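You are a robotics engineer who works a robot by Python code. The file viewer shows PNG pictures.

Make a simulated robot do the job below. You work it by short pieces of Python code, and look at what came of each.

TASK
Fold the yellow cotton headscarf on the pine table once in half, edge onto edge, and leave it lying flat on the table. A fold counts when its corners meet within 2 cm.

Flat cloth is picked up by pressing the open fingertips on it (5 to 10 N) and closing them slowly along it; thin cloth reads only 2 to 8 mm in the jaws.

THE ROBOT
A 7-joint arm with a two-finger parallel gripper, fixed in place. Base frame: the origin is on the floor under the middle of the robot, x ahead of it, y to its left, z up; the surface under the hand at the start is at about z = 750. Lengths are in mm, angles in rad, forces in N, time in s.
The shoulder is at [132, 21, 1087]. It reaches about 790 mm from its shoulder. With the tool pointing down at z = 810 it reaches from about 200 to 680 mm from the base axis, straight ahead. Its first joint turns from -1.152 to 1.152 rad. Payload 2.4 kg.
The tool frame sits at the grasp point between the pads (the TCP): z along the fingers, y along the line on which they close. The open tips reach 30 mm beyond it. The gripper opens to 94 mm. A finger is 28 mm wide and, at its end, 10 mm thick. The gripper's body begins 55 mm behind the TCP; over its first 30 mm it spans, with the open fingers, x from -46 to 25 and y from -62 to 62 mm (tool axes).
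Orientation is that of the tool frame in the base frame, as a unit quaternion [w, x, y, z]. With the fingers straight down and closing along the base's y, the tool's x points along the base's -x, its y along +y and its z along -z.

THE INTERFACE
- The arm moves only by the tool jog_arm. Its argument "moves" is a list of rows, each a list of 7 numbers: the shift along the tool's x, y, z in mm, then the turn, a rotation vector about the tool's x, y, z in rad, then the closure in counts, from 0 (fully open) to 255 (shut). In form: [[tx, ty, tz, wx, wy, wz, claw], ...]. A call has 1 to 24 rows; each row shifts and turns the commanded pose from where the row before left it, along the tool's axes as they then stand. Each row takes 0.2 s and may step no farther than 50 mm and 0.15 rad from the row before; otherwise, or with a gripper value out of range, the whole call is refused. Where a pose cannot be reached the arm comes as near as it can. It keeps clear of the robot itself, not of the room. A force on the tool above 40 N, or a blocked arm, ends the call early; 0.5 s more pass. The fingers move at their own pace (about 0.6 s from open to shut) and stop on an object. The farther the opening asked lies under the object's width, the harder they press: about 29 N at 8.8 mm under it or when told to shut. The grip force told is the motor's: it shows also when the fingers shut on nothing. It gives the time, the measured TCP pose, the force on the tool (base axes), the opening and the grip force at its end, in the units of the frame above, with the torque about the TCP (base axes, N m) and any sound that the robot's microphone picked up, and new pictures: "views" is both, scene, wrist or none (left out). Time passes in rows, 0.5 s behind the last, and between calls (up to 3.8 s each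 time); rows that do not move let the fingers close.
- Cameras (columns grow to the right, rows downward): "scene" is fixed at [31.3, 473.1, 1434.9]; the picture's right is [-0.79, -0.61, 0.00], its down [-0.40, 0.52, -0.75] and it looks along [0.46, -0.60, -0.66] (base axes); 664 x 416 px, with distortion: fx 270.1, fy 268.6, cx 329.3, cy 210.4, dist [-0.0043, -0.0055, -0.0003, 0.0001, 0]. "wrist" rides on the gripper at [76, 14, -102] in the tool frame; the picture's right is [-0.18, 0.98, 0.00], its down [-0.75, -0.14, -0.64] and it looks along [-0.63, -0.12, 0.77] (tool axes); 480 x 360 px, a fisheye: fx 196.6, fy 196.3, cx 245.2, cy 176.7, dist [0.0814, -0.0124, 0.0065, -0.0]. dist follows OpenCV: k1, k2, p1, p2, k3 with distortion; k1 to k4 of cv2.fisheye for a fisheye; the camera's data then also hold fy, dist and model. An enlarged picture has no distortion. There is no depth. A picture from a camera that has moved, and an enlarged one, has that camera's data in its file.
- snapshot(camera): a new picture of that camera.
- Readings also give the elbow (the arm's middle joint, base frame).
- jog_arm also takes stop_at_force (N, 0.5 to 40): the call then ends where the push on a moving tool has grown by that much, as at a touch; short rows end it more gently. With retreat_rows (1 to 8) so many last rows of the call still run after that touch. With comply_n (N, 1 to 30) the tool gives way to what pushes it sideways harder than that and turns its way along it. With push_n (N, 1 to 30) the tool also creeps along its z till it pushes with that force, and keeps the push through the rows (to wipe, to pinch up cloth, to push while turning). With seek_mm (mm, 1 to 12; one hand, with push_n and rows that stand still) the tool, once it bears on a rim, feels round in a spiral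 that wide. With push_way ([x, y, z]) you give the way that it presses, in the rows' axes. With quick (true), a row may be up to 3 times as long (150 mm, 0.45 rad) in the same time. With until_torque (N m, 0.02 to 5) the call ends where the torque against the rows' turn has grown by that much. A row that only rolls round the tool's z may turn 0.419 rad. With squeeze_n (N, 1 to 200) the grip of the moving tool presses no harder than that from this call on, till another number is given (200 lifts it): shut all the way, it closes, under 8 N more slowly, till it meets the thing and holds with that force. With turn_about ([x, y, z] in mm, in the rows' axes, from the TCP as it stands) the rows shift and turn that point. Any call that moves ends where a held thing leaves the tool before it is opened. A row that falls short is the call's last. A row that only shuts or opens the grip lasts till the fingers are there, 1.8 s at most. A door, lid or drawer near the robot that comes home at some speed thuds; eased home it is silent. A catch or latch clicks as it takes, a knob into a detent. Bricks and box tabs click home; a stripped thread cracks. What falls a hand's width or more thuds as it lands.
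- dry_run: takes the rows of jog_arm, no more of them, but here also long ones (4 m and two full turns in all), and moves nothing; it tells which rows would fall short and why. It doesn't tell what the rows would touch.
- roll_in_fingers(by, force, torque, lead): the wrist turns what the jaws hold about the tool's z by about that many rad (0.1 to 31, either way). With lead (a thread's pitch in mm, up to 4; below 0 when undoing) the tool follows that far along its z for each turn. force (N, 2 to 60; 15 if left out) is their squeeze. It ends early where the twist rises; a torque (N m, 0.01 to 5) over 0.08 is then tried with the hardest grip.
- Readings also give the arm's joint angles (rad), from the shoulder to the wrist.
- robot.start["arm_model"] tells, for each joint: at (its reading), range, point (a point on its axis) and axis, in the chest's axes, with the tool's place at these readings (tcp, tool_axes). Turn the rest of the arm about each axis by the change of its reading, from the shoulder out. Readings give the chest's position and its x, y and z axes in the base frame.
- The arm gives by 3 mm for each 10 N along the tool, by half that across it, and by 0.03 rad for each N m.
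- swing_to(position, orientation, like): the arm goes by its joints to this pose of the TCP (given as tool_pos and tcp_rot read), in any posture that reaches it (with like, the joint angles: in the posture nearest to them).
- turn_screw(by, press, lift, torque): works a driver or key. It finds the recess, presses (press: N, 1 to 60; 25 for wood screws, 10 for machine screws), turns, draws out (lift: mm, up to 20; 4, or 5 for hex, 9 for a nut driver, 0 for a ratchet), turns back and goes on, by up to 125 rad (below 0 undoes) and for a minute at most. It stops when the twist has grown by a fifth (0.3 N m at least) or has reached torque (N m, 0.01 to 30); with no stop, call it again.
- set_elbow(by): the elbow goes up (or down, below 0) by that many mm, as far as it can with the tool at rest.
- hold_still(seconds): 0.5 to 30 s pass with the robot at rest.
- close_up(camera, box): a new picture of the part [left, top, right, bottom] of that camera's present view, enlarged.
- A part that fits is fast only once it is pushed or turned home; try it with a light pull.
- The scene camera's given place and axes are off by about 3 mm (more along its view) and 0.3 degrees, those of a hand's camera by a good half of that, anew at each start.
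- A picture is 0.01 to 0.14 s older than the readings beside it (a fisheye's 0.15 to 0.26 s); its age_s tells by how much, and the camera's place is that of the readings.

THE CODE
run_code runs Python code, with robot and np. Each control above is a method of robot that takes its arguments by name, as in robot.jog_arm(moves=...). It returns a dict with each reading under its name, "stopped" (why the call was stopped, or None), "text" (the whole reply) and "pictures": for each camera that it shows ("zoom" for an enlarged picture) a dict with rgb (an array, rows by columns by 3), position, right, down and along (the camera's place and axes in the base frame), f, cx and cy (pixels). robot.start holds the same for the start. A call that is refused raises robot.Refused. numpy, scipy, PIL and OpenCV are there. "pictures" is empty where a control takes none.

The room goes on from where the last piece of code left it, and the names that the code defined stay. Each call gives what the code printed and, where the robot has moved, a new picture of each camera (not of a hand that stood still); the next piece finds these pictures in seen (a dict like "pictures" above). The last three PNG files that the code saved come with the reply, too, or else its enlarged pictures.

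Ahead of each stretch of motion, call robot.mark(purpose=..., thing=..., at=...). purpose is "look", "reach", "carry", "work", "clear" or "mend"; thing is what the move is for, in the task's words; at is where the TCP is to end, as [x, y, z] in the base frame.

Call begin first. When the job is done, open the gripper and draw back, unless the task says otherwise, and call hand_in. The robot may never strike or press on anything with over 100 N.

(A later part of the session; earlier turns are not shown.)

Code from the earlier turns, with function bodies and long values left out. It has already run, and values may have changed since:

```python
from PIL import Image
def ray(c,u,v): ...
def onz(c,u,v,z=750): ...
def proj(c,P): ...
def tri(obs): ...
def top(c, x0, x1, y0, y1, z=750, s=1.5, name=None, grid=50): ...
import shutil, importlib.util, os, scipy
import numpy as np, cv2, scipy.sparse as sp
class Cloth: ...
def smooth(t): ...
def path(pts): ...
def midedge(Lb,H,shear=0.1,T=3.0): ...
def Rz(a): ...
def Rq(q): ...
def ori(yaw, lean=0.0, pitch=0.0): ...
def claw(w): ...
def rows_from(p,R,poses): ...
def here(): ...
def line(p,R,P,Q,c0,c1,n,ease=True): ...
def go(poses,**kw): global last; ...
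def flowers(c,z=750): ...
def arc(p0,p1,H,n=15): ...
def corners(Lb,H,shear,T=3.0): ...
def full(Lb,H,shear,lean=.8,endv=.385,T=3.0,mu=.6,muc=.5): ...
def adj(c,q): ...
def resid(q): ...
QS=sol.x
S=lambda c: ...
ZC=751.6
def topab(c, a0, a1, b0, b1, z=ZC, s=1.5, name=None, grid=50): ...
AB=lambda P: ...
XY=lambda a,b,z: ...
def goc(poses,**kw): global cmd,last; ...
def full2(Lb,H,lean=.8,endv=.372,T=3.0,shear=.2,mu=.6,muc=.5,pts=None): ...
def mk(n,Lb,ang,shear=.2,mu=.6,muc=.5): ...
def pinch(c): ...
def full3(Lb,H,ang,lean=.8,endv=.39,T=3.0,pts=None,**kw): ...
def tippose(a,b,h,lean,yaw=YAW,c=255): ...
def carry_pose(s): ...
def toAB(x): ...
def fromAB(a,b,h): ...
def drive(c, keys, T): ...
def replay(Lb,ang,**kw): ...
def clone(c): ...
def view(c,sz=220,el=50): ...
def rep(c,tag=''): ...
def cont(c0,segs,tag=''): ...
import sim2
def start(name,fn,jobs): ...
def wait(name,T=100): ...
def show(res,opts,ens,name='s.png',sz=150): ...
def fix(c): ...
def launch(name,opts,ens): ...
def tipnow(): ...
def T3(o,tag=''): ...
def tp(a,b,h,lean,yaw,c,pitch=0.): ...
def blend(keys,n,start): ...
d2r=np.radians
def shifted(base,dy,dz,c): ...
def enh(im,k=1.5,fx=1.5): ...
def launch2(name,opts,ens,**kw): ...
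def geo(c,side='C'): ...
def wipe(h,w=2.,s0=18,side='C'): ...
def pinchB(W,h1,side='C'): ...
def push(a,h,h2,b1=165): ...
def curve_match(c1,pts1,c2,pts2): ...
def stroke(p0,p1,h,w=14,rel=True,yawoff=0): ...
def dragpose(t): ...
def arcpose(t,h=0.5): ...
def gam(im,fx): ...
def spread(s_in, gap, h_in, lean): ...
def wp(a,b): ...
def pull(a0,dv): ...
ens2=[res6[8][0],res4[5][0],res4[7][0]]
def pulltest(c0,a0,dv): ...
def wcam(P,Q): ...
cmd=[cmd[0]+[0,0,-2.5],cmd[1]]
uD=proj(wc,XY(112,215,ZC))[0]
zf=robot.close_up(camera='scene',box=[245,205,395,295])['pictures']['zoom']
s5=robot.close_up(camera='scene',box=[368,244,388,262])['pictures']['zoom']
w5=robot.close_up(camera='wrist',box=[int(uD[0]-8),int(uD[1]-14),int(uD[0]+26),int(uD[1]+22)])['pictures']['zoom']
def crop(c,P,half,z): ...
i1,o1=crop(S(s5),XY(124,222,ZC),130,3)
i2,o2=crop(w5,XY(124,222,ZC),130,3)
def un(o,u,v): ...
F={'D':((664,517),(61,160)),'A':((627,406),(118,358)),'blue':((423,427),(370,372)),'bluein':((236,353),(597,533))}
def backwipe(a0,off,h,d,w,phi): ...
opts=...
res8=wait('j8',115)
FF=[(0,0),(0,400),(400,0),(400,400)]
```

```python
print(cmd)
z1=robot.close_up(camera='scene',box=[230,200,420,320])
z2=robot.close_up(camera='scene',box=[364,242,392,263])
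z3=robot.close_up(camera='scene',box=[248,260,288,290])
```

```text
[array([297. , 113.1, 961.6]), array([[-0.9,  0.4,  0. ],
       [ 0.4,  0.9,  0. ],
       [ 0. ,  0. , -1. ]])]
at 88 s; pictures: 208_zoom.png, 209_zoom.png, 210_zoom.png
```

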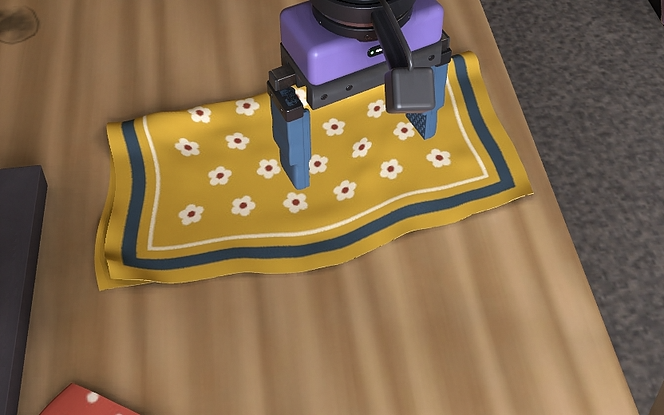

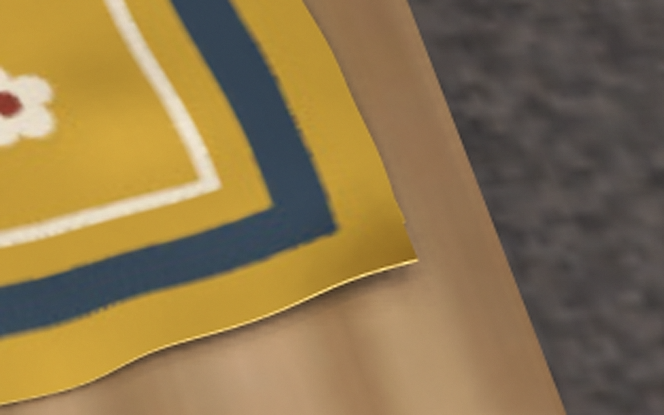

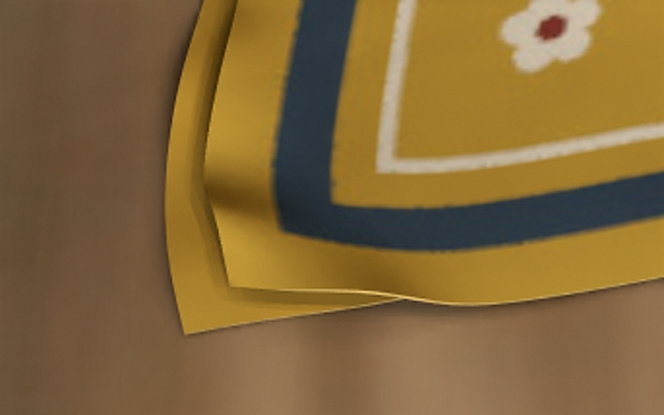

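```python
from PIL import Image
zz=robot.close_up(camera='scene',box=[335,205,395,265])['pictures']['zoom']
Image.fromarray(zz['rgb']).save('r_end.png')
w=robot.snapshot(camera='wrist')['pictures']['wrist']
Image.fromarray(gam(w['rgb'],2)).save('wr.png')
im=topab(S(zz),80,260,170,440,s=3,name='r_top.png',grid=20)
print(zz['rgb'].shape)
```

```text
(415, 664, 3)
at 88 s; pictures: r_end.png, wr.png, r_top.png
```

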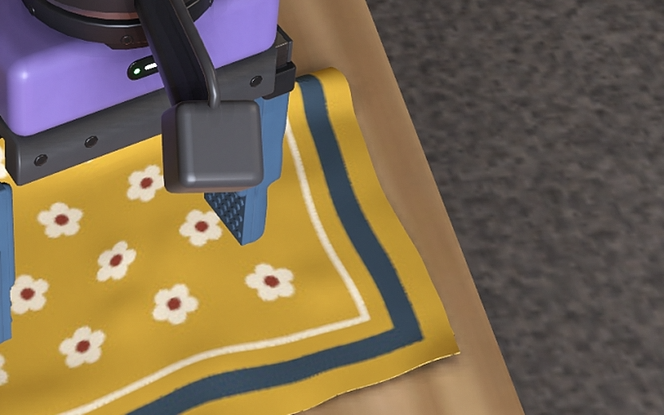

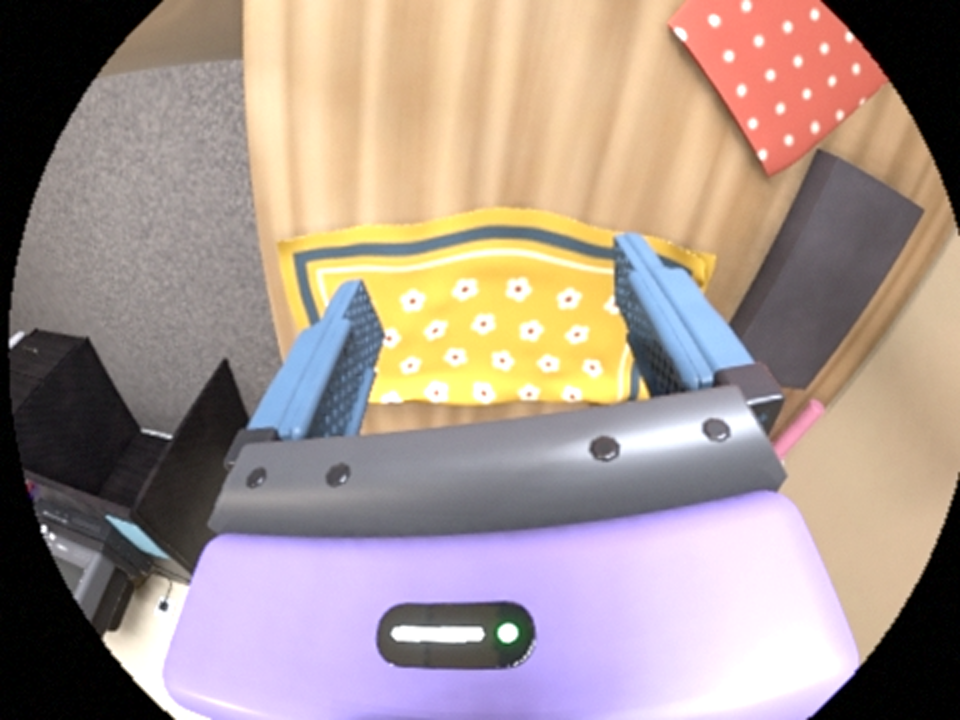

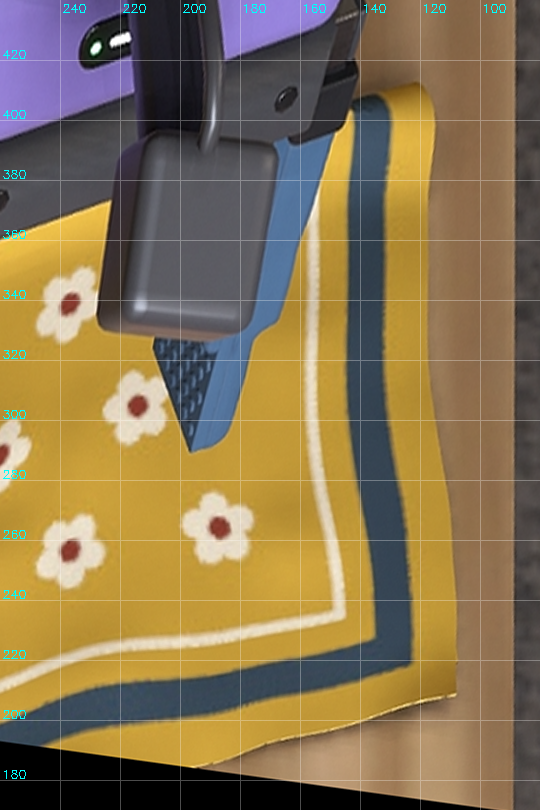

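```python
st=[290,130,180,0,d2r*-25 if not callable(d2r) else d2r(-25),0,0]
print(type(d2r), claw(30), tipnow())
D=(lambda x:d2r(x)) if callable(d2r) else (lambda x:x*d2r)
print(tp(*st)[0],cmd[0], np.round(tp(*st)[1]-cmd[1],3))
keys=[[235,235,115,0,D(-30),claw(60),0],[172,342,52,0,D(-35.5),claw(30),0],[149,379,17,0,D(-37.4),claw(30),0]]
poses=blend(keys,11,st)+[tp(148,380.5,10,0,D(-37.4),claw(30)),tp(148,381,5.5,0,D(-37.4),claw(30)),tp(148,381,3.8,0,D(-37.4),claw(30))]
rows=rows_from(*cmd,poses)
print(np.round(np.array(rows),2))
print(robot.dry_run(moves=rows)['text'])
```

```text
<class 'numpy.ufunc'> 173.61702127659575 [290.4 129.5 179.9]
[297.  113.1 961.6] [297.  113.1 961.6] [[ 0. -0.  0.]
 [-0.  0.  0.]
 [ 0.  0.  0.]]
[[-21.9 -23.1  17.9   0.    0.    0.   26.2]
 [-22.3 -23.2  17.8   0.    0.    0.   51.7]
 [-22.8 -23.3  17.6   0.    0.    0.   76.3]
 [-23.7 -23.6  17.6   0.    0.    0.  100.6]
 [-27.2 -26.8  18.6   0.    0.    0.  129.4]
 [-27.4 -26.   18.3   0.    0.    0.  156.4]
 [-22.1 -20.   15.8   0.    0.    0.  172.4]
 [-13.8 -12.1  12.3   0.    0.    0.  173.6]
 [-11.9 -10.1  10.9   0.    0.    0.  173.6]
 [ -8.8  -7.4   9.2   0.    0.    0.  173.6]
 [ -3.6  -3.3   7.    0.    0.    0.  173.6]
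 [ -1.4  -1.2   7.    0.    0.    0.  173.6]
 [ -0.5  -0.1   4.5   0.    0.    0.  173.6]
 [  0.    0.    1.7   0.    0.    0.  173.6]]
every row is in reach
at 88 s; pictures: scene, wrist
```

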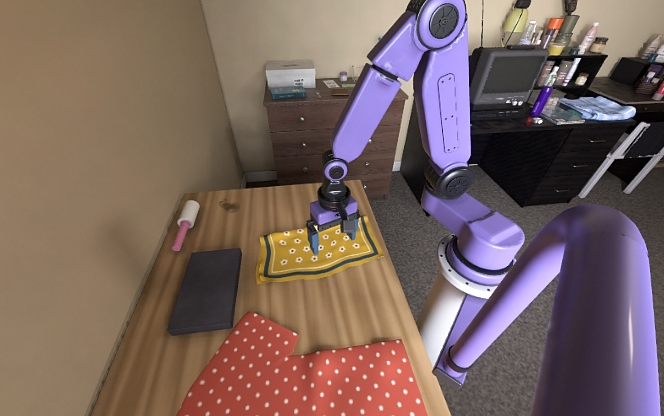

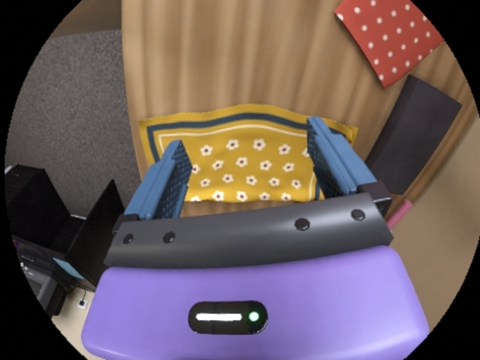

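```python
robot.mark(purpose='reach',thing='yellow cotton headscarf',at=[float(x) for x in poses[-1][0]])
r=goc(poses,views='none')
print(tipnow())
za=robot.close_up(camera='scene',box=[335,205,395,265])['pictures']['zoom']
zb=robot.close_up(camera='scene',box=[364,242,392,263])['pictures']['zoom']
```

```text
stopped: None
time: 90.8
tool_pos: [375.3, -162.6, 786.4]
tcp_rot: [-0.001, 0.319, 0.948, 0.0]
ft_force: [-0.3, -0.2, 0.0]
wrist_torque: [-0.01, -0.03, -0.01]
grip_width: 30.3
grip_force: 0.1
joint angles: [0.976, -0.803, 1.012, 2.066, -0.005, 0.061, 0.483]
elbow: [331.0, -153.8, 1253.0]
joints allow a turn about the tool's z of: [5.411, -6.283]
chest position: [0.1, 0.2, 1120.3]
chest axes: [[1.0, 0.0, 0.0], [0.0, 1.0, 0.0], [0.0, 0.0, 1.0]]
cmd [ 374.1 -164.8  785.4] ab [150.4 380.4]
[150.4 380.3   4.8]
at 91 s; pictures: scene, wrist, 216_zoom.png, 217_zoom.png
```

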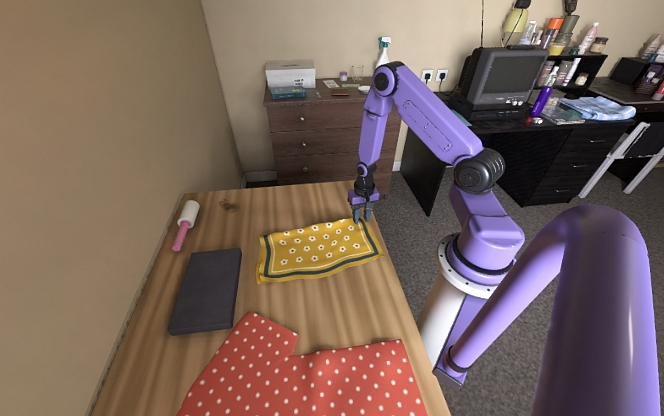

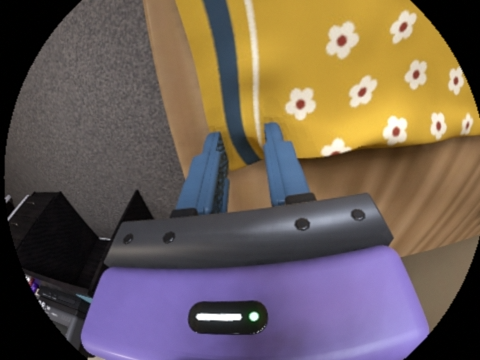

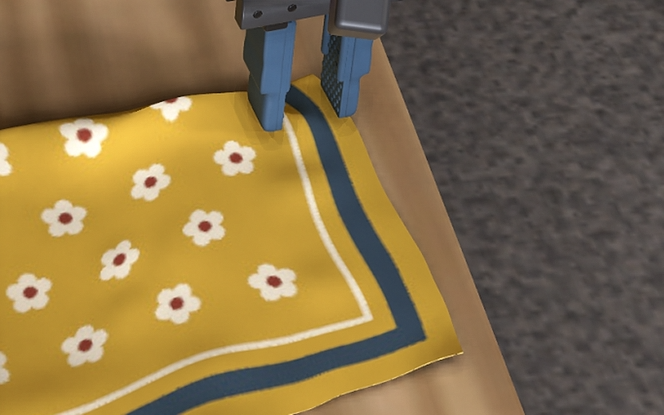

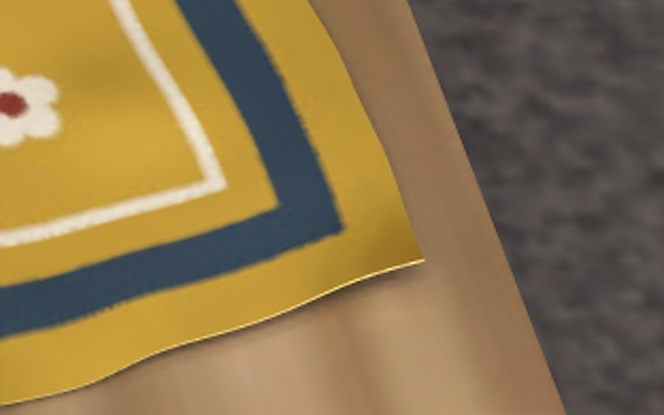

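```python
yw=D(-37.4); c30=claw(30)
poses=[tp(148.2,383,3.0,0,yw,c30),tp(148.6,386.5,2.8,0,yw,c30),tp(149,390,2.8,0,yw,c30),tp(149.4,393,2.8,0,yw,c30)]
robot.mark(purpose='work',thing='yellow cotton headscarf',at=[float(x) for x in poses[-1][0]])
r=goc(poses,views='none')
print(tipnow())
za2=robot.close_up(camera='scene',box=[335,205,395,265])['pictures']['zoom']
zb2=robot.close_up(camera='scene',box=[364,242,392,263])['pictures']['zoom']
```

```text
stopped: None
time: 92.1
tool_pos: [383.3, -170.9, 784.3]
tcp_rot: [-0.001, 0.319, 0.948, 0.0]
ft_force: [-0.5, 0.4, 0.7]
wrist_torque: [0.04, -0.01, 0.02]
grip_width: 30.3
grip_force: 0.2
joint angles: [0.932, -0.728, 1.025, 2.04, -0.003, 0.079, 0.449]
elbow: [336.8, -159.2, 1248.7]
joints allow a turn about the tool's z of: [5.585, -3.491]
chest position: [0.1, 0.2, 1120.3]
chest axes: [[1.0, 0.0, 0.0], [0.0, 1.0, 0.0], [0.0, 0.0, 1.0]]
cmd [ 383.5 -172.3  784.4] ab [150.2 391.9]
[150.2 391.8   2.7]
at 92 s; pictures: scene, wrist, 220_zoom.png, 221_zoom.png
```

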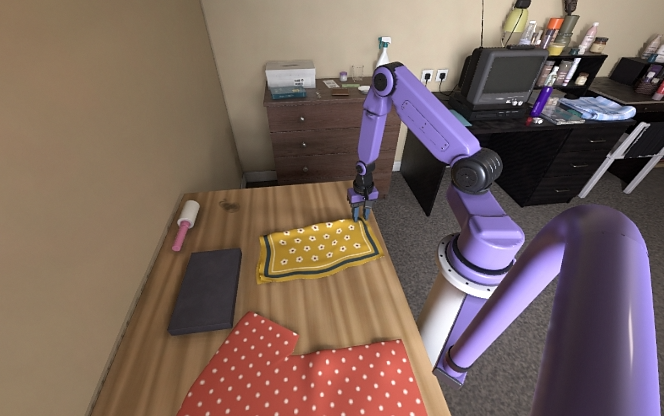

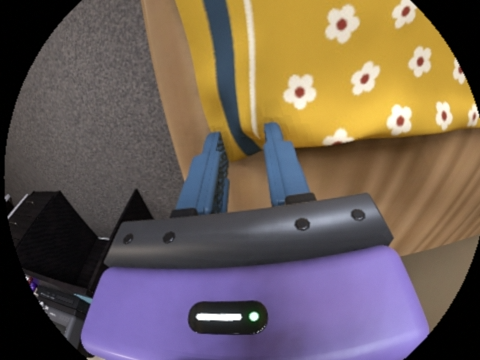

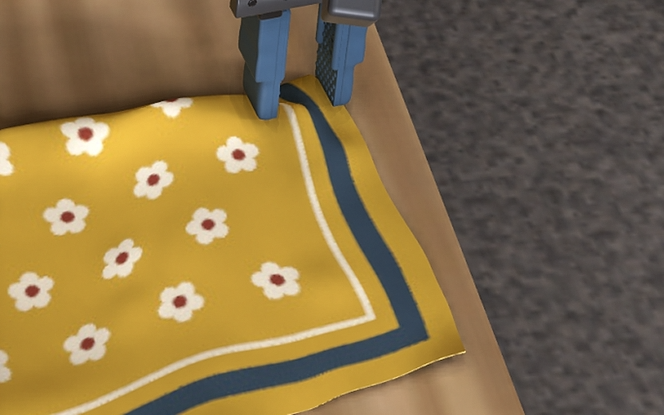

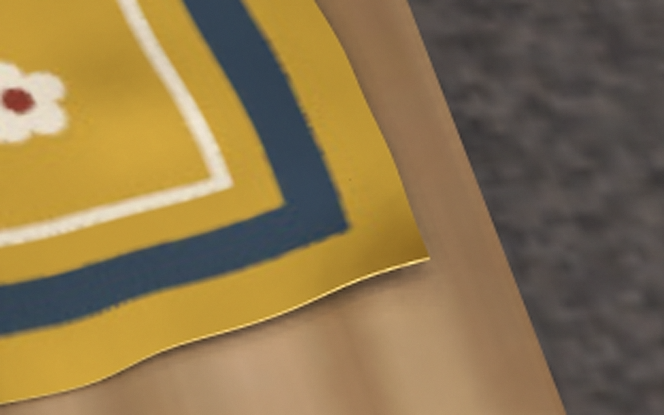

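```python
zb0=z2['pictures']['zoom']
for nm,c,uv in (('before',zb0,(416.5,260.5)),('down',zb,(424.5,260.5)),('stroke',zb2,(429.5,258))):
    print(nm,[np.round(AB(onz(S(c),*uv,z=ZC+h)),1) for h in (0,4,8)])
for nm,c,uv in (('before',zb0,(337,232)),('down',zb,(344,230)),('stroke',zb2,(349,229))):
    print('blue',nm,[np.round(AB(onz(S(c),*uv,z=ZC+h)),1) for h in (2,)])
wz=robot.close_up(camera='wrist',box=[190,100,330,205])['pictures']['zoom']
Image.fromarray(wz['rgb']).save('wz.png')
sz=robot.close_up(camera='scene',box=[345,208,381,231])['pictures']['zoom']
Image.fromarray(gam(sz['rgb'],1.5)).save('sz.png')
sz2=robot.close_up(camera='scene',box=[372,245,388,260])['pictures']['zoom']
Image.fromarray(gam(sz2['rgb'],1.5)).save('sz2.png')
```

```text
before [array([108.1, 208. ]), array([109.5, 205. ]), array([111. , 201.9])]
down [array([106.4, 207.8]), array([107.8, 204.7]), array([109.3, 201.7])]
stroke [array([105.1, 208.3]), array([106.6, 205.3]), array([108.1, 202.2])]
blue before [array([123.6, 216.5])]
blue down [array([122. , 216.8])]
blue stroke [array([120.8, 216.9])]
at 92 s; pictures: wz.png, sz.png, sz2.png
```

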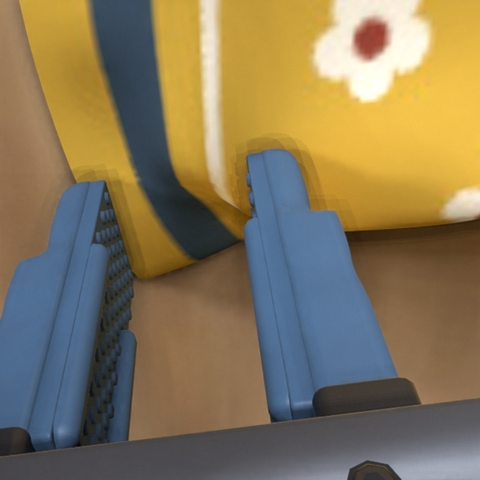

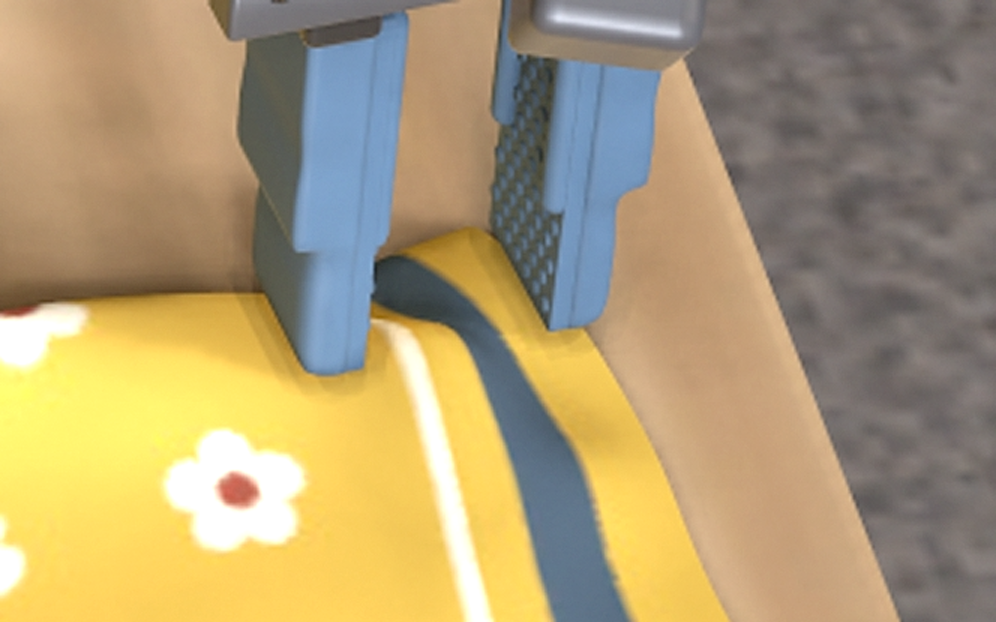

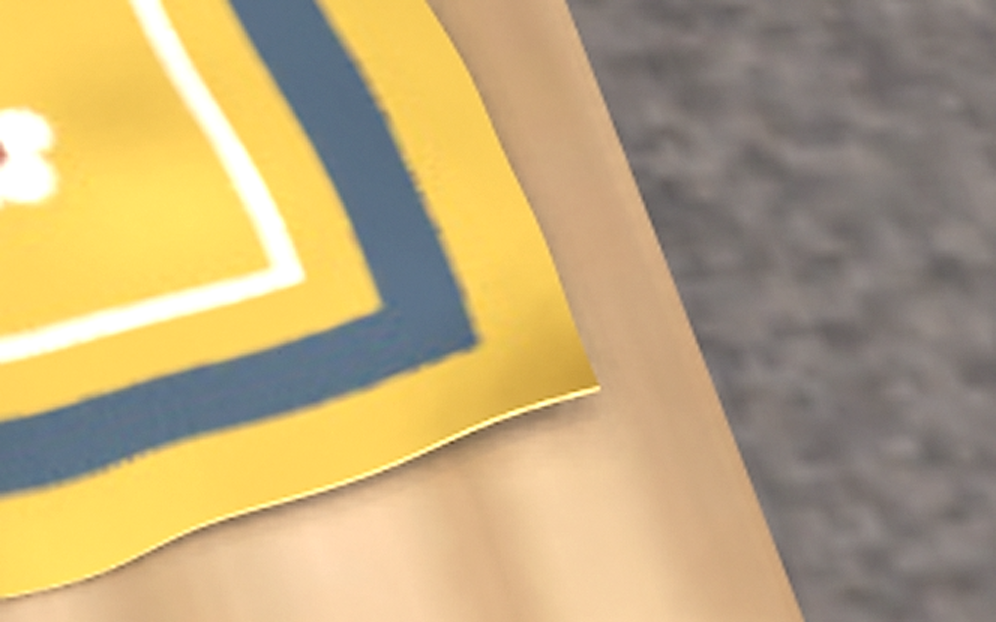

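```python
zA=z1['pictures']['zoom']
zB=robot.close_up(camera='scene',box=[230,200,420,320])['pictures']['zoom']
zl=robot.close_up(camera='scene',box=[248,260,288,290])['pictures']['zoom']
def reds(c):
    im=c['rgb'].astype(float); R,G,B=im[...,0],im[...,1],im[...,2]
    m=((R>1.9*G)&(R>70)).astype(np.uint8)
    n,l,s,cen=cv2.connectedComponentsWithStats(m)
    return np.array([AB(onz(S(c),*cen[i],z=ZC+2)) for i in range(1,n) if 8<s[i,4]<900])
def cmpf(c0,c1):
    p0,p1=reds(c0),reds(c1)
    for p in p0:
        d=p1-p; i=np.argmin(np.linalg.norm(d,axis=1))
        if np.linalg.norm(d[i])<10: print(np.round(p,0),np.round(d[i],1))
print('all'); cmpf(zA,zB)
print('down'); cmpf(zz,za)
print('stroke'); cmpf(za,za2)
Image.fromarray(np.hstack([z3['pictures']['zoom']['rgb'],zl['rgb']])).save('lcmp.png')
Image.fromarray(np.vstack([zA['rgb'],zB['rgb']])).save('acmp.png')
```

```text
all
[370. 359.] [-2.1  1.5]
[237. 337.] [-4.   2.3]
[419. 356.] [0.1 1.3]
[284. 317.] [-3.2  1.3]
[215. 303.] [-3.4  1.1]
[382. 312.] [-0.9  1.2]
[261. 287.] [-2.9  1.1]
[431. 310.] [0.1 0.9]
[188. 263.] [-3.1  0.7]
[307. 271.] [-2.2  1. ]
[354. 272.] [-1.6  1.3]
[237. 255.] [-3.1  0.8]
[401. 269.] [-0.4  1.4]
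[284. 235.] [-2.2  1.2]
[332. 227.] [-1.6  1.8]
[381. 230.] [-1.1  1.5]
[429. 227.] [-0.7  1.1]
down
[237. 337.] [-2.2  0.4]
[284. 317.] [-2.   0.7]
[215. 303.] [-1.6 -0. ]
[261. 286.] [-1.7  0.2]
[188. 262.] [-1.3 -0.2]
[307. 271.] [-1.4  0.8]
[237. 255.] [-1.4  0.1]
[284. 235.] [-1.1  0.5]
stroke
[214. 396.] [-0.2  0. ]
[264. 376.] [-0.8  0.8]
[188. 348.] [-1.9  2. ]
[235. 337.] [-1.7  1.3]
[282. 318.] [-1.2  0.8]
[213. 303.] [-1.8  0.9]
[259. 287.] [-1.4  0.8]
[186. 262.] [-1.8  0.8]
[305. 272.] [-1.   0.7]
[236. 255.] [-1.7  1. ]
[283. 236.] [-1.2  0.9]
at 92 s; pictures: lcmp.png, acmp.png
```

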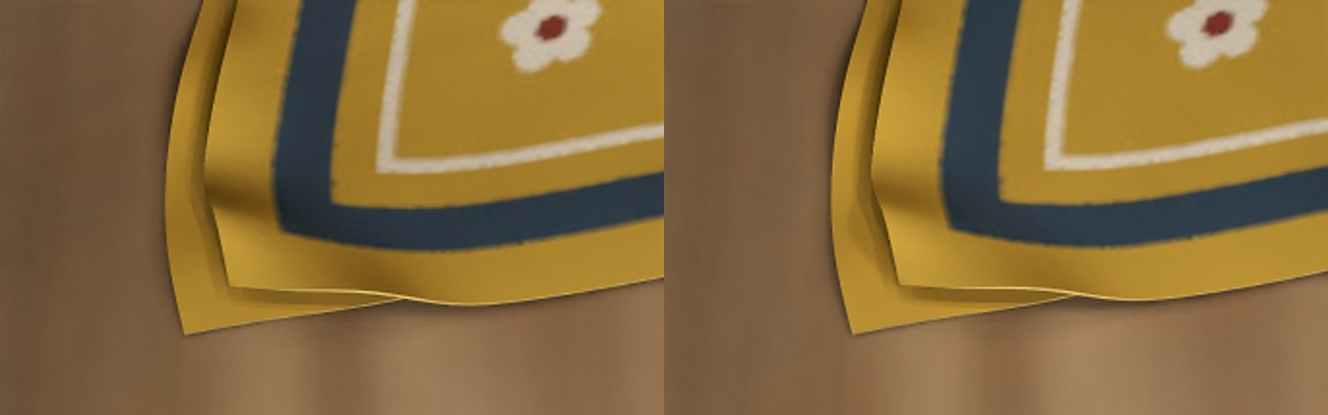

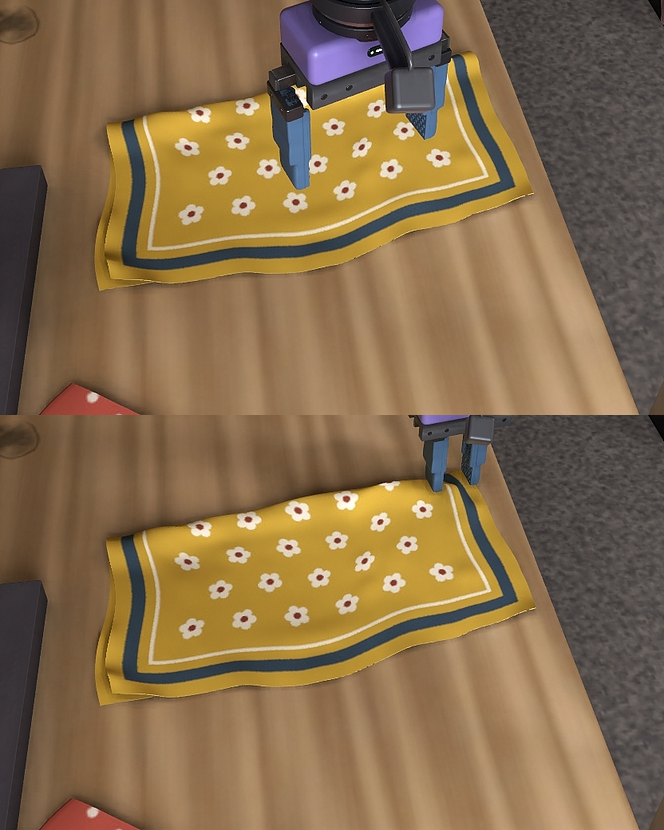

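```python
r=robot.hold_still(seconds=1.0); print(r['text'])
zC=robot.close_up(camera='scene',box=[230,200,420,320])['pictures']['zoom']
zb3=robot.close_up(camera='scene',box=[364,242,392,263])['pictures']['zoom']
cmpf(zB,zC)
import os,glob
print(sorted(glob.glob('*.png'))[-30:])
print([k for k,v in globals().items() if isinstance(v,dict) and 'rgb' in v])
```

```text
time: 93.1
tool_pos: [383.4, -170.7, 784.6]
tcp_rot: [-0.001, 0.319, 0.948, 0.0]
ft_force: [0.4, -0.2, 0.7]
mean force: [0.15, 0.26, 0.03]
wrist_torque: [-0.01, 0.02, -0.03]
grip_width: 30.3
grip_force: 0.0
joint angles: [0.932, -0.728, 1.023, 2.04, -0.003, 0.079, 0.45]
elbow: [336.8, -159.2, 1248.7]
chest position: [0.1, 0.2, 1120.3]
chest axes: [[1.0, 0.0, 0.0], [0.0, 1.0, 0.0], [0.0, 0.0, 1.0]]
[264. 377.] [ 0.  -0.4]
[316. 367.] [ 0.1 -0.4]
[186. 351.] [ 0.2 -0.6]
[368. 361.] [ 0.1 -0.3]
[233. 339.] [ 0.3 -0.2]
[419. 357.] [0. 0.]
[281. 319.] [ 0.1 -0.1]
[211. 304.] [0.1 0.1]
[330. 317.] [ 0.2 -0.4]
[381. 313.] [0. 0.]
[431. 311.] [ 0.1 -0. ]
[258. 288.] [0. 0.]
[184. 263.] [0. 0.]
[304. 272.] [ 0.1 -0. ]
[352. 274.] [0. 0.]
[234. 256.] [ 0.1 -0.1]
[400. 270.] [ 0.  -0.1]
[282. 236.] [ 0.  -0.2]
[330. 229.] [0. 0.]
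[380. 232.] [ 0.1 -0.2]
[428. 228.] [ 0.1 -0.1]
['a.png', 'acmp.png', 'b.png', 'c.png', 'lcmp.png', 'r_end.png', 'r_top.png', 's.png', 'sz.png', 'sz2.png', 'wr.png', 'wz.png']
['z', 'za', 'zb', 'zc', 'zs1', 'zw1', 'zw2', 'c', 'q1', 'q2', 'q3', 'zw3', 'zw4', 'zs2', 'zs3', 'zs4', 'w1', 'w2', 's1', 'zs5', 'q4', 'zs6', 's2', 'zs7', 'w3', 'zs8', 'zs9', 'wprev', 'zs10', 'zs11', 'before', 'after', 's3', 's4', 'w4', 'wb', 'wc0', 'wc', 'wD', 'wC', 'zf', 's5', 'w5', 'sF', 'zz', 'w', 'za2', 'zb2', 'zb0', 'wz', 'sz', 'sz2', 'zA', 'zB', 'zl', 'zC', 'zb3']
at 93 s; pictures: scene, wrist, 229_zoom.png, 230_zoom.png
```

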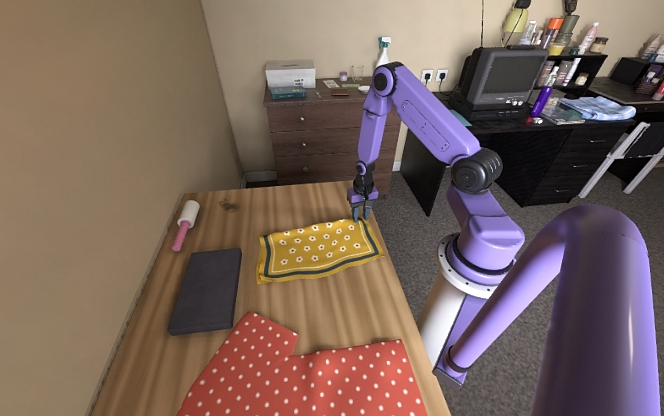

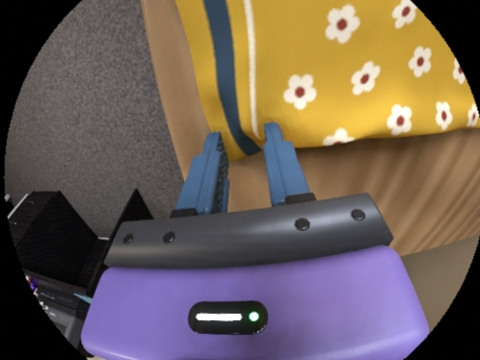

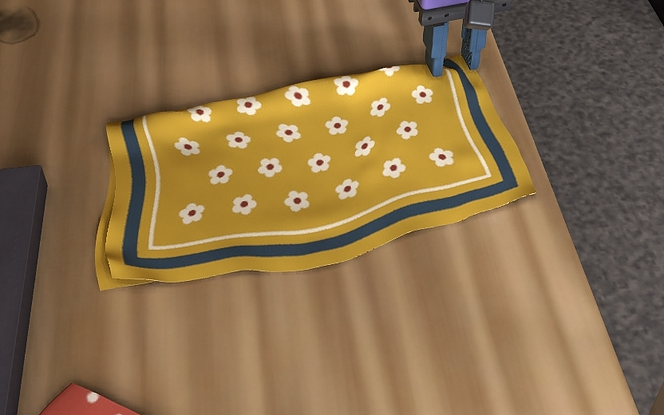

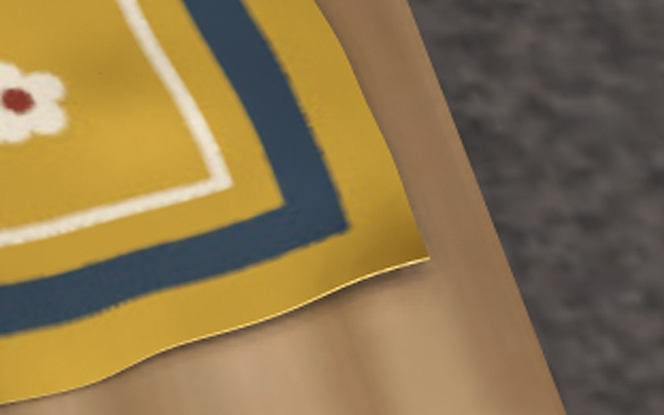

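```python
def wpix(pose,P):
    p,Q,_=pose; C=p+Q@np.array([76,14,-102.]); v=Q.T@(P-C)
    x=v@np.array([-0.18,0.98,0]); y=v@np.array([-0.75,-0.14,-0.64]); z=v@np.array([-0.63,-0.12,0.77])
    rr=np.hypot(x,y); th=np.arctan2(rr,z); td=th*(1+0.0814*th**2-0.0124*th**4+0.0065*th**6)
    d=P-C; el=np.degrees(np.arctan2(-d[2],np.hypot(d[0],d[1])))
    return np.round([245.2+196.6*td*x/rr,176.7+196.3*td*y/rr]),round(el,1),np.round(AB(C)),round(np.linalg.norm(d))
PA=XY(107.5,218.4,ZC); PD=XY(108,202,ZC+8)
for cand in ([-70,290,45,0,D(-8),0,0],[-70,290,35,0,D(-12),0,0],[-50,300,40,0,D(-10),0,0],[-80,300,40,0,D(-15),0,0],[-40,290,50,D(-12),D(-15),0,0],[-40,290,50,D(12),D(-15),0,0],[-30,290,50,D(-20),D(-15),0,0]):
    po=tp(*cand); print(np.round(cand[:3]),np.round(np.degrees(cand[3:5])),wpix(po,PA),wpix(po,PD)[0],np.round(po[0]))
    print('   ',robot.dry_run(moves=rows_from(*cmd,[tp(149,393,30,0,yw,c30),po]))['text'])
```

```text
[-70 290  45] [ 0. -8.] (array([403., 141.]), np.float64(39.8), array([-105.,  221.]), 276) [416. 135.] [ 156. -255.  827.]
    every row is in reach
[-70 290  35] [  0. -12.] (array([412., 136.]), np.float64(38.9), array([-100.,  219.]), 266) [426. 128.] [ 156. -255.  817.]
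    every row is in reach
[-50 300  40] [  0. -10.] (array([405., 124.]), np.float64(42.2), array([-82., 230.]), 256) [419. 116.] [ 177. -247.  822.]
    every row is in reach
[-80 300  40] [  0. -15.] (array([423., 122.]), np.float64(38.8), array([-106.,  227.]), 274) [436. 114.] [ 156. -269.  822.]
    every row is in reach
[-40 290  50] [-12. -15.] (array([368., 102.]), np.float64(42.6), array([-90., 231.]), 269) [379.  92.] [ 175. -239.  831.]
    every row is in reach
[-40 290  50] [ 12. -15.] (array([418., 126.]), np.float64(49.5), array([-42., 204.]), 232) [433. 117.] [ 178. -227.  831.]
    every row is in reach
[-30 290  50] [-20. -15.] (array([347.,  95.]), np.float64(41.2), array([-96., 240.]), 272) [357.  84.] [ 181. -236.  830.]
    every row is in reach
at 93 s; pictures: scene, wrist
```

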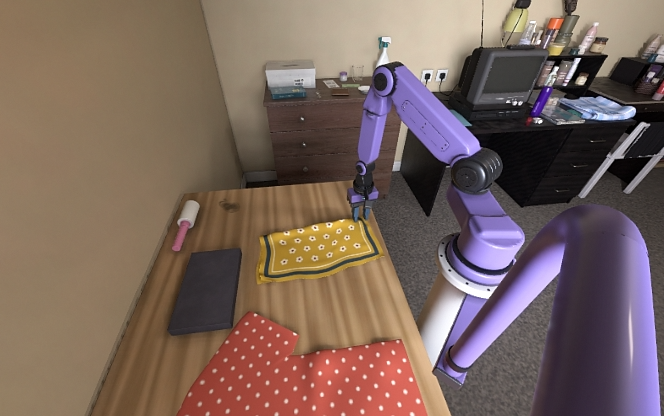

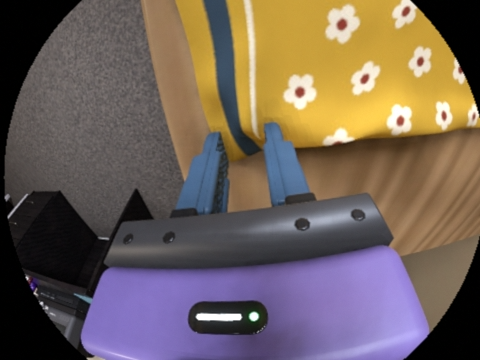

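```python
p1=[tp(149.4,393,9,0,yw,c30),tp(148.5,393,22,0,yw,c30)]
st=[148.5,393,22,0,yw,c30,0]
keys=[[105,378,45,D(-2),D(-32),claw(55),0],[15,328,48,D(-6.5),D(-20),claw(88),0],[-45,296,40,D(-9.5),D(-13),0,0],[-55,290,38,D(-10),D(-12),0,0]]
poses=p1+blend(keys,11,st)
print(wpix(poses[-1],PA),wpix(poses[-1],PD))
rows=rows_from(*cmd,poses); print(np.round(np.array(rows),2))
dr=robot.dry_run(moves=rows)['text']; print(dr)
if 'every row' in dr:
    robot.mark(purpose='clear',thing='yellow cotton headscarf',at=[float(x) for x in poses[-1][0]])
    r=goc(poses,views='none'); print(tipnow())
    px=wpix(poses[-1],(PA+PD)/2)[0]
    wS=robot.close_up(camera='wrist',box=[int(px[0]-32),int(px[1]-24),int(px[0]+32),int(px[1]+24)])['pictures']['zoom']
    zb4=robot.close_up(camera='scene',box=[364,242,392,263])['pictures']['zoom']
    zD=robot.close_up(camera='scene',box=[230,200,420,320])['pictures']['zoom']
```

```text
(array([384., 118.]), np.float64(38.8), array([-104.,  231.]), 272) (array([396., 110.]), np.float64(37.2), array([-104.,  231.]), 269)
[[  0.    0.   -6.2   0.    0.    0.  173.6]
 [  0.1  -0.9 -13.    0.    0.    0.  173.6]
 [  4.  -10.9 -11.3  -0.    0.   -0.  151.3]
 [  8.9 -16.2  -8.6  -0.    0.   -0.  126.2]
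 [ 12.5 -19.6  -4.1  -0.    0.   -0.1  98.1]
 [ 24.8 -28.3  -2.6  -0.    0.   -0.1  59.8]
 [ 31.2 -28.7  -2.8  -0.    0.   -0.1  25.3]
 [ 25.4 -20.8  -1.5  -0.    0.   -0.1  11.5]
 [ 24.  -18.3   1.3  -0.    0.   -0.1   3.9]
 [ 17.1 -11.7   1.8  -0.    0.   -0.    0.2]
 [  6.5  -3.8   0.7  -0.    0.   -0.    0. ]
 [  4.3  -2.4   0.5  -0.    0.   -0.    0. ]
 [  1.6  -0.9   0.2  -0.    0.   -0.    0. ]]
would fall short: row 9, 10, 13 (row 9: joint 1, 4, 7 at its end (1 is at the shoulder); short by 9.0 mm and 0.017 rad; another posture of the arm reaches the last pose)
at 93 s; pictures: scene, wrist
```

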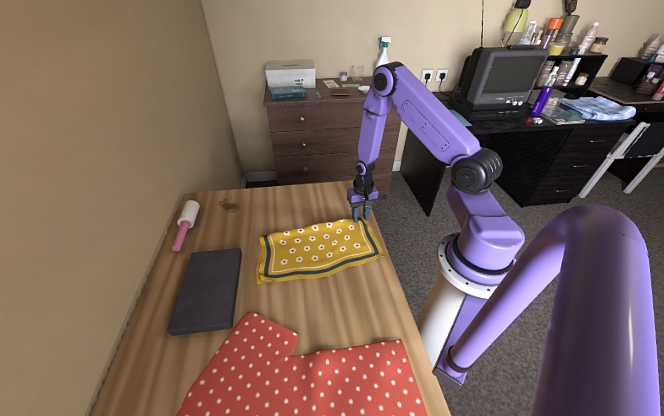

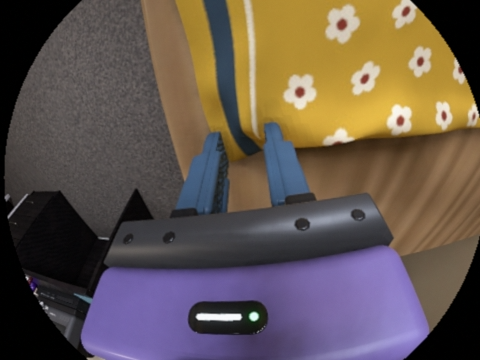

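```python
def path(a,b,h,ln,yv,pt=0):
    e=np.array([a,b,h,D(ln),D(yv),0,D(pt)]); s0=np.array(st)
    ks=[]
    for f,hh,cw in ((.2,45,55),(.62,48,88),(.95,h+2,94)):
        k=s0+(e-s0)*f; k[2]=hh; k[5]=max(0,claw(cw)); ks.append(list(k))
    return p1+blend(ks+[list(e)],10,st)
for c_ in ((-55,320,38,-10,-5),(-40,320,38,-10,-5),(-30,330,35,-12,0),(-60,340,35,-5,0),(-20,320,35,-15,-5),(-60,340,35,0,-5),(-10,330,30,-15,-5,10),(-10,330,30,-15,-5,-10),(-40,350,30,-10,5)):
    ps=path(*c_); print(c_,wpix(ps[-1],PA),robot.dry_run(moves=rows_from(*cmd,ps))['text'][:150])
```

```text
(-55, 320, 38, -10, -5) (array([392., 115.]), np.float64(37.3), array([-111.,  268.]), 281) every row is in reach
(-40, 320, 38, -10, -5) (array([387., 109.]), np.float64(39.2), array([-96., 268.]), 270) every row is in reach
(-30, 330, 35, -12, 0) (array([383., 110.]), np.float64(38.2), array([-93., 286.]), 270) every row is in reach
(-60, 340, 35, -5, 0) (array([412., 125.]), np.float64(36.2), array([-112.,  285.]), 284) would fall short: row 9 (row 9: joint 1, 7 at its end (1 is at the shoulder); short by 11.0 mm and 0.035 rad; another posture of the arm reaches the l
(-20, 320, 35, -15, -5) (array([371.,  98.]), np.float64(39.7), array([-85., 275.]), 260) every row is in reach
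(-60, 340, 35, 0, -5) (array([429., 118.]), np.float64(38.1), array([-98., 273.]), 270) every row is in reach
(-10, 330, 30, -15, -5, 10) (array([373.,  98.]), np.float64(42.1), array([-61., 305.]), 256) every row is in reach
(-10, 330, 30, -15, -5, -10) (array([377.,  78.]), np.float64(36.4), array([-86., 266.]), 247) every row is in reach
(-40, 350, 30, -10, 5) (array([400., 119.]), np.float64(35.2), array([-104.,  308.]), 281) every row is in reach
at 93 s; pictures: scene, wrist
```

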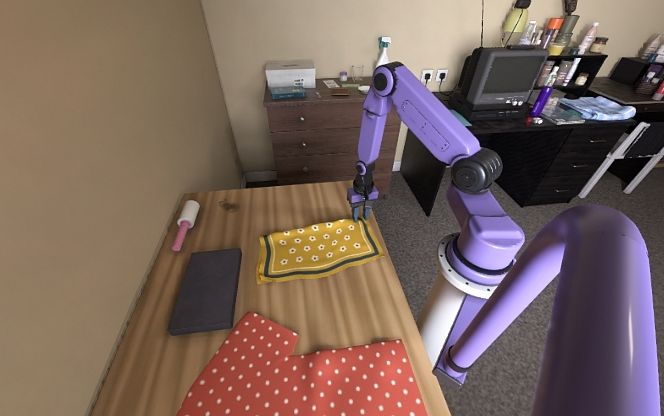

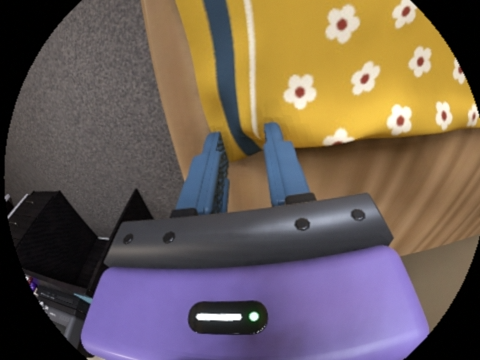

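```python
poses=path(-30,318,35,-12,-6,-6)
dr=robot.dry_run(moves=rows_from(*cmd,poses))['text']; print(dr,wpix(poses[-1],PA))
if 'every row' not in dr: poses=path(-40,320,38,-10,-5)
robot.mark(purpose='clear',thing='yellow cotton headscarf',at=[float(x) for x in poses[-1][0]])
r=goc(poses,views='none'); print(tipnow())
px=wpix(poses[-1],(PA+PD)/2)[0]
wS=robot.close_up(camera='wrist',box=[int(px[0]-32),int(px[1]-24),int(px[0]+32),int(px[1]+24)])['pictures']['zoom']
zb4=robot.close_up(camera='scene',box=[364,242,392,263])['pictures']['zoom']
zD=robot.close_up(camera='scene',box=[230,200,420,320])['pictures']['zoom']
```

```text
would fall short: row 11 (row 11: joint 1, 7 at its end (1 is at the shoulder); short by 6.0 mm and 0.017 rad; another posture of the arm reaches the last pose) (array([381.,  97.]), np.float64(37.5), array([-96., 256.]), 260)
stopped: None
time: 96.4
tool_pos: [196.6, -258.4, 819.4]
tcp_rot: [0.007, 0.046, 0.995, 0.086]
ft_force: [1.1, -0.3, 0.4]
wrist_torque: [0.01, -0.02, 0.01]
grip_width: 91.3
grip_force: 0.1
joint angles: [1.131, -0.23, 0.887, 2.447, 2.089, 0.141, -2.909]
elbow: [205.8, -311.1, 1281.6]
joints allow a turn about the tool's z of: [5.934, -0.175]
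chest position: [0.1, 0.2, 1120.3]
chest axes: [[1.0, 0.0, 0.0], [0.0, 1.0, 0.0], [0.0, 0.0, 1.0]]
cmd [ 197.5 -259.7  819.1] ab [-43.7 321.7]
[-39.6 318.6  38.2]
at 96 s; pictures: scene, wrist, 254_zoom.png, 255_zoom.png, 256_zoom.png
```

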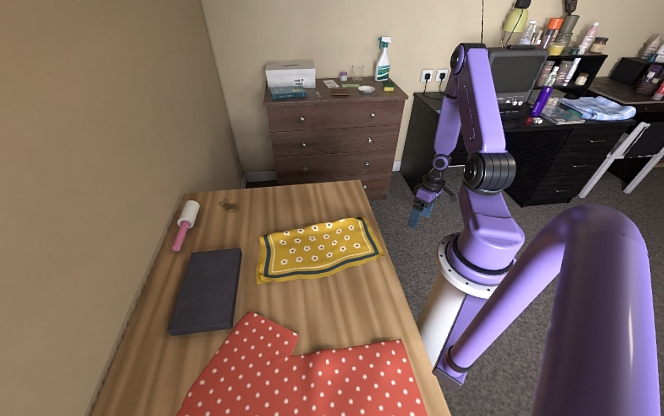

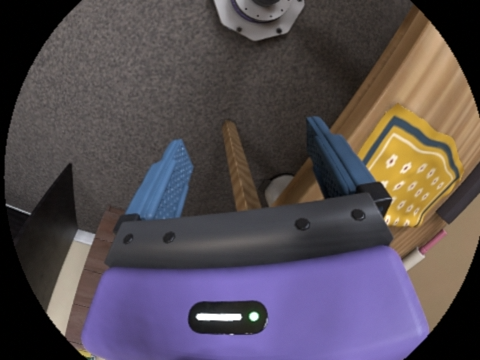

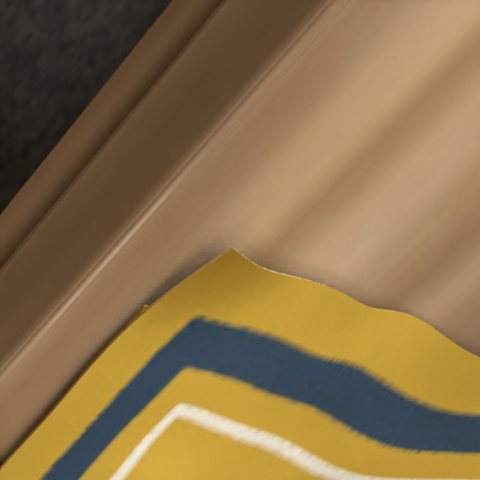

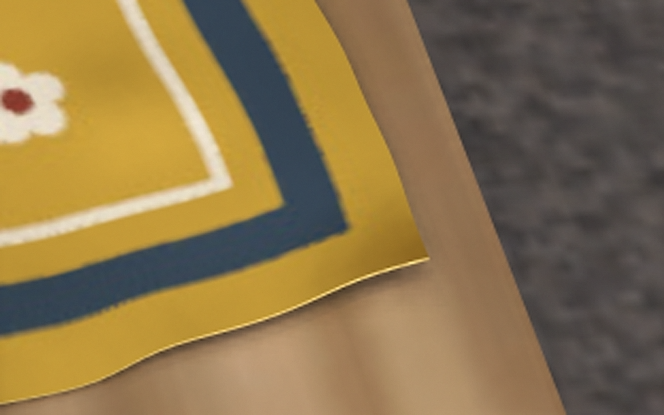

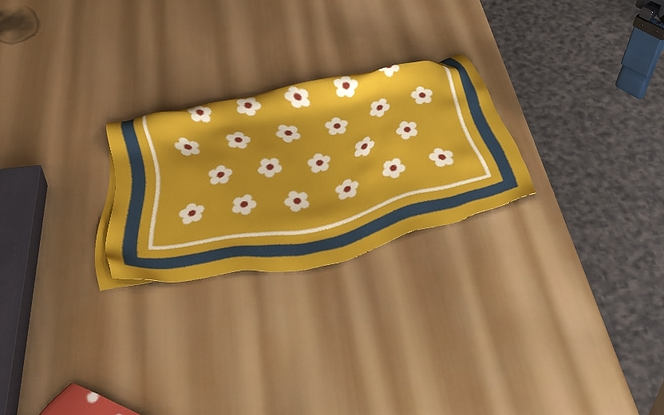

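```python
wS2=robot.close_up(camera='wrist',box=[int(px[0]-20),int(px[1]-8),int(px[0]+8),int(px[1]+16)])['pictures']['zoom']
Image.fromarray(gam(wS2['rgb'],2)).save('a.png')
Image.fromarray(gam(wS['rgb'][220:420,110:310],5)).save('b.png')
Image.fromarray(gam(zb4['rgb'][140:300,190:450],4)).save('c.png')
print(QS)
print({k:v for k,v in wS.items() if k!='rgb'})
```

```text
[-4.   9.2  8.2  0.   0.  -0. ]
{'position': array([ 119.5, -255.4,  922.1]), 'right': array([0.3, 0.9, 0.2]), 'down': array([ 0.7, -0.3,  0.6]), 'along': array([ 0.6, -0. , -0.8]), 'f': 763.2, 'cx': -507.7, 'cy': 605.6, 'age_s': 0.181}
at 96 s; pictures: a.png, b.png, c.png
```

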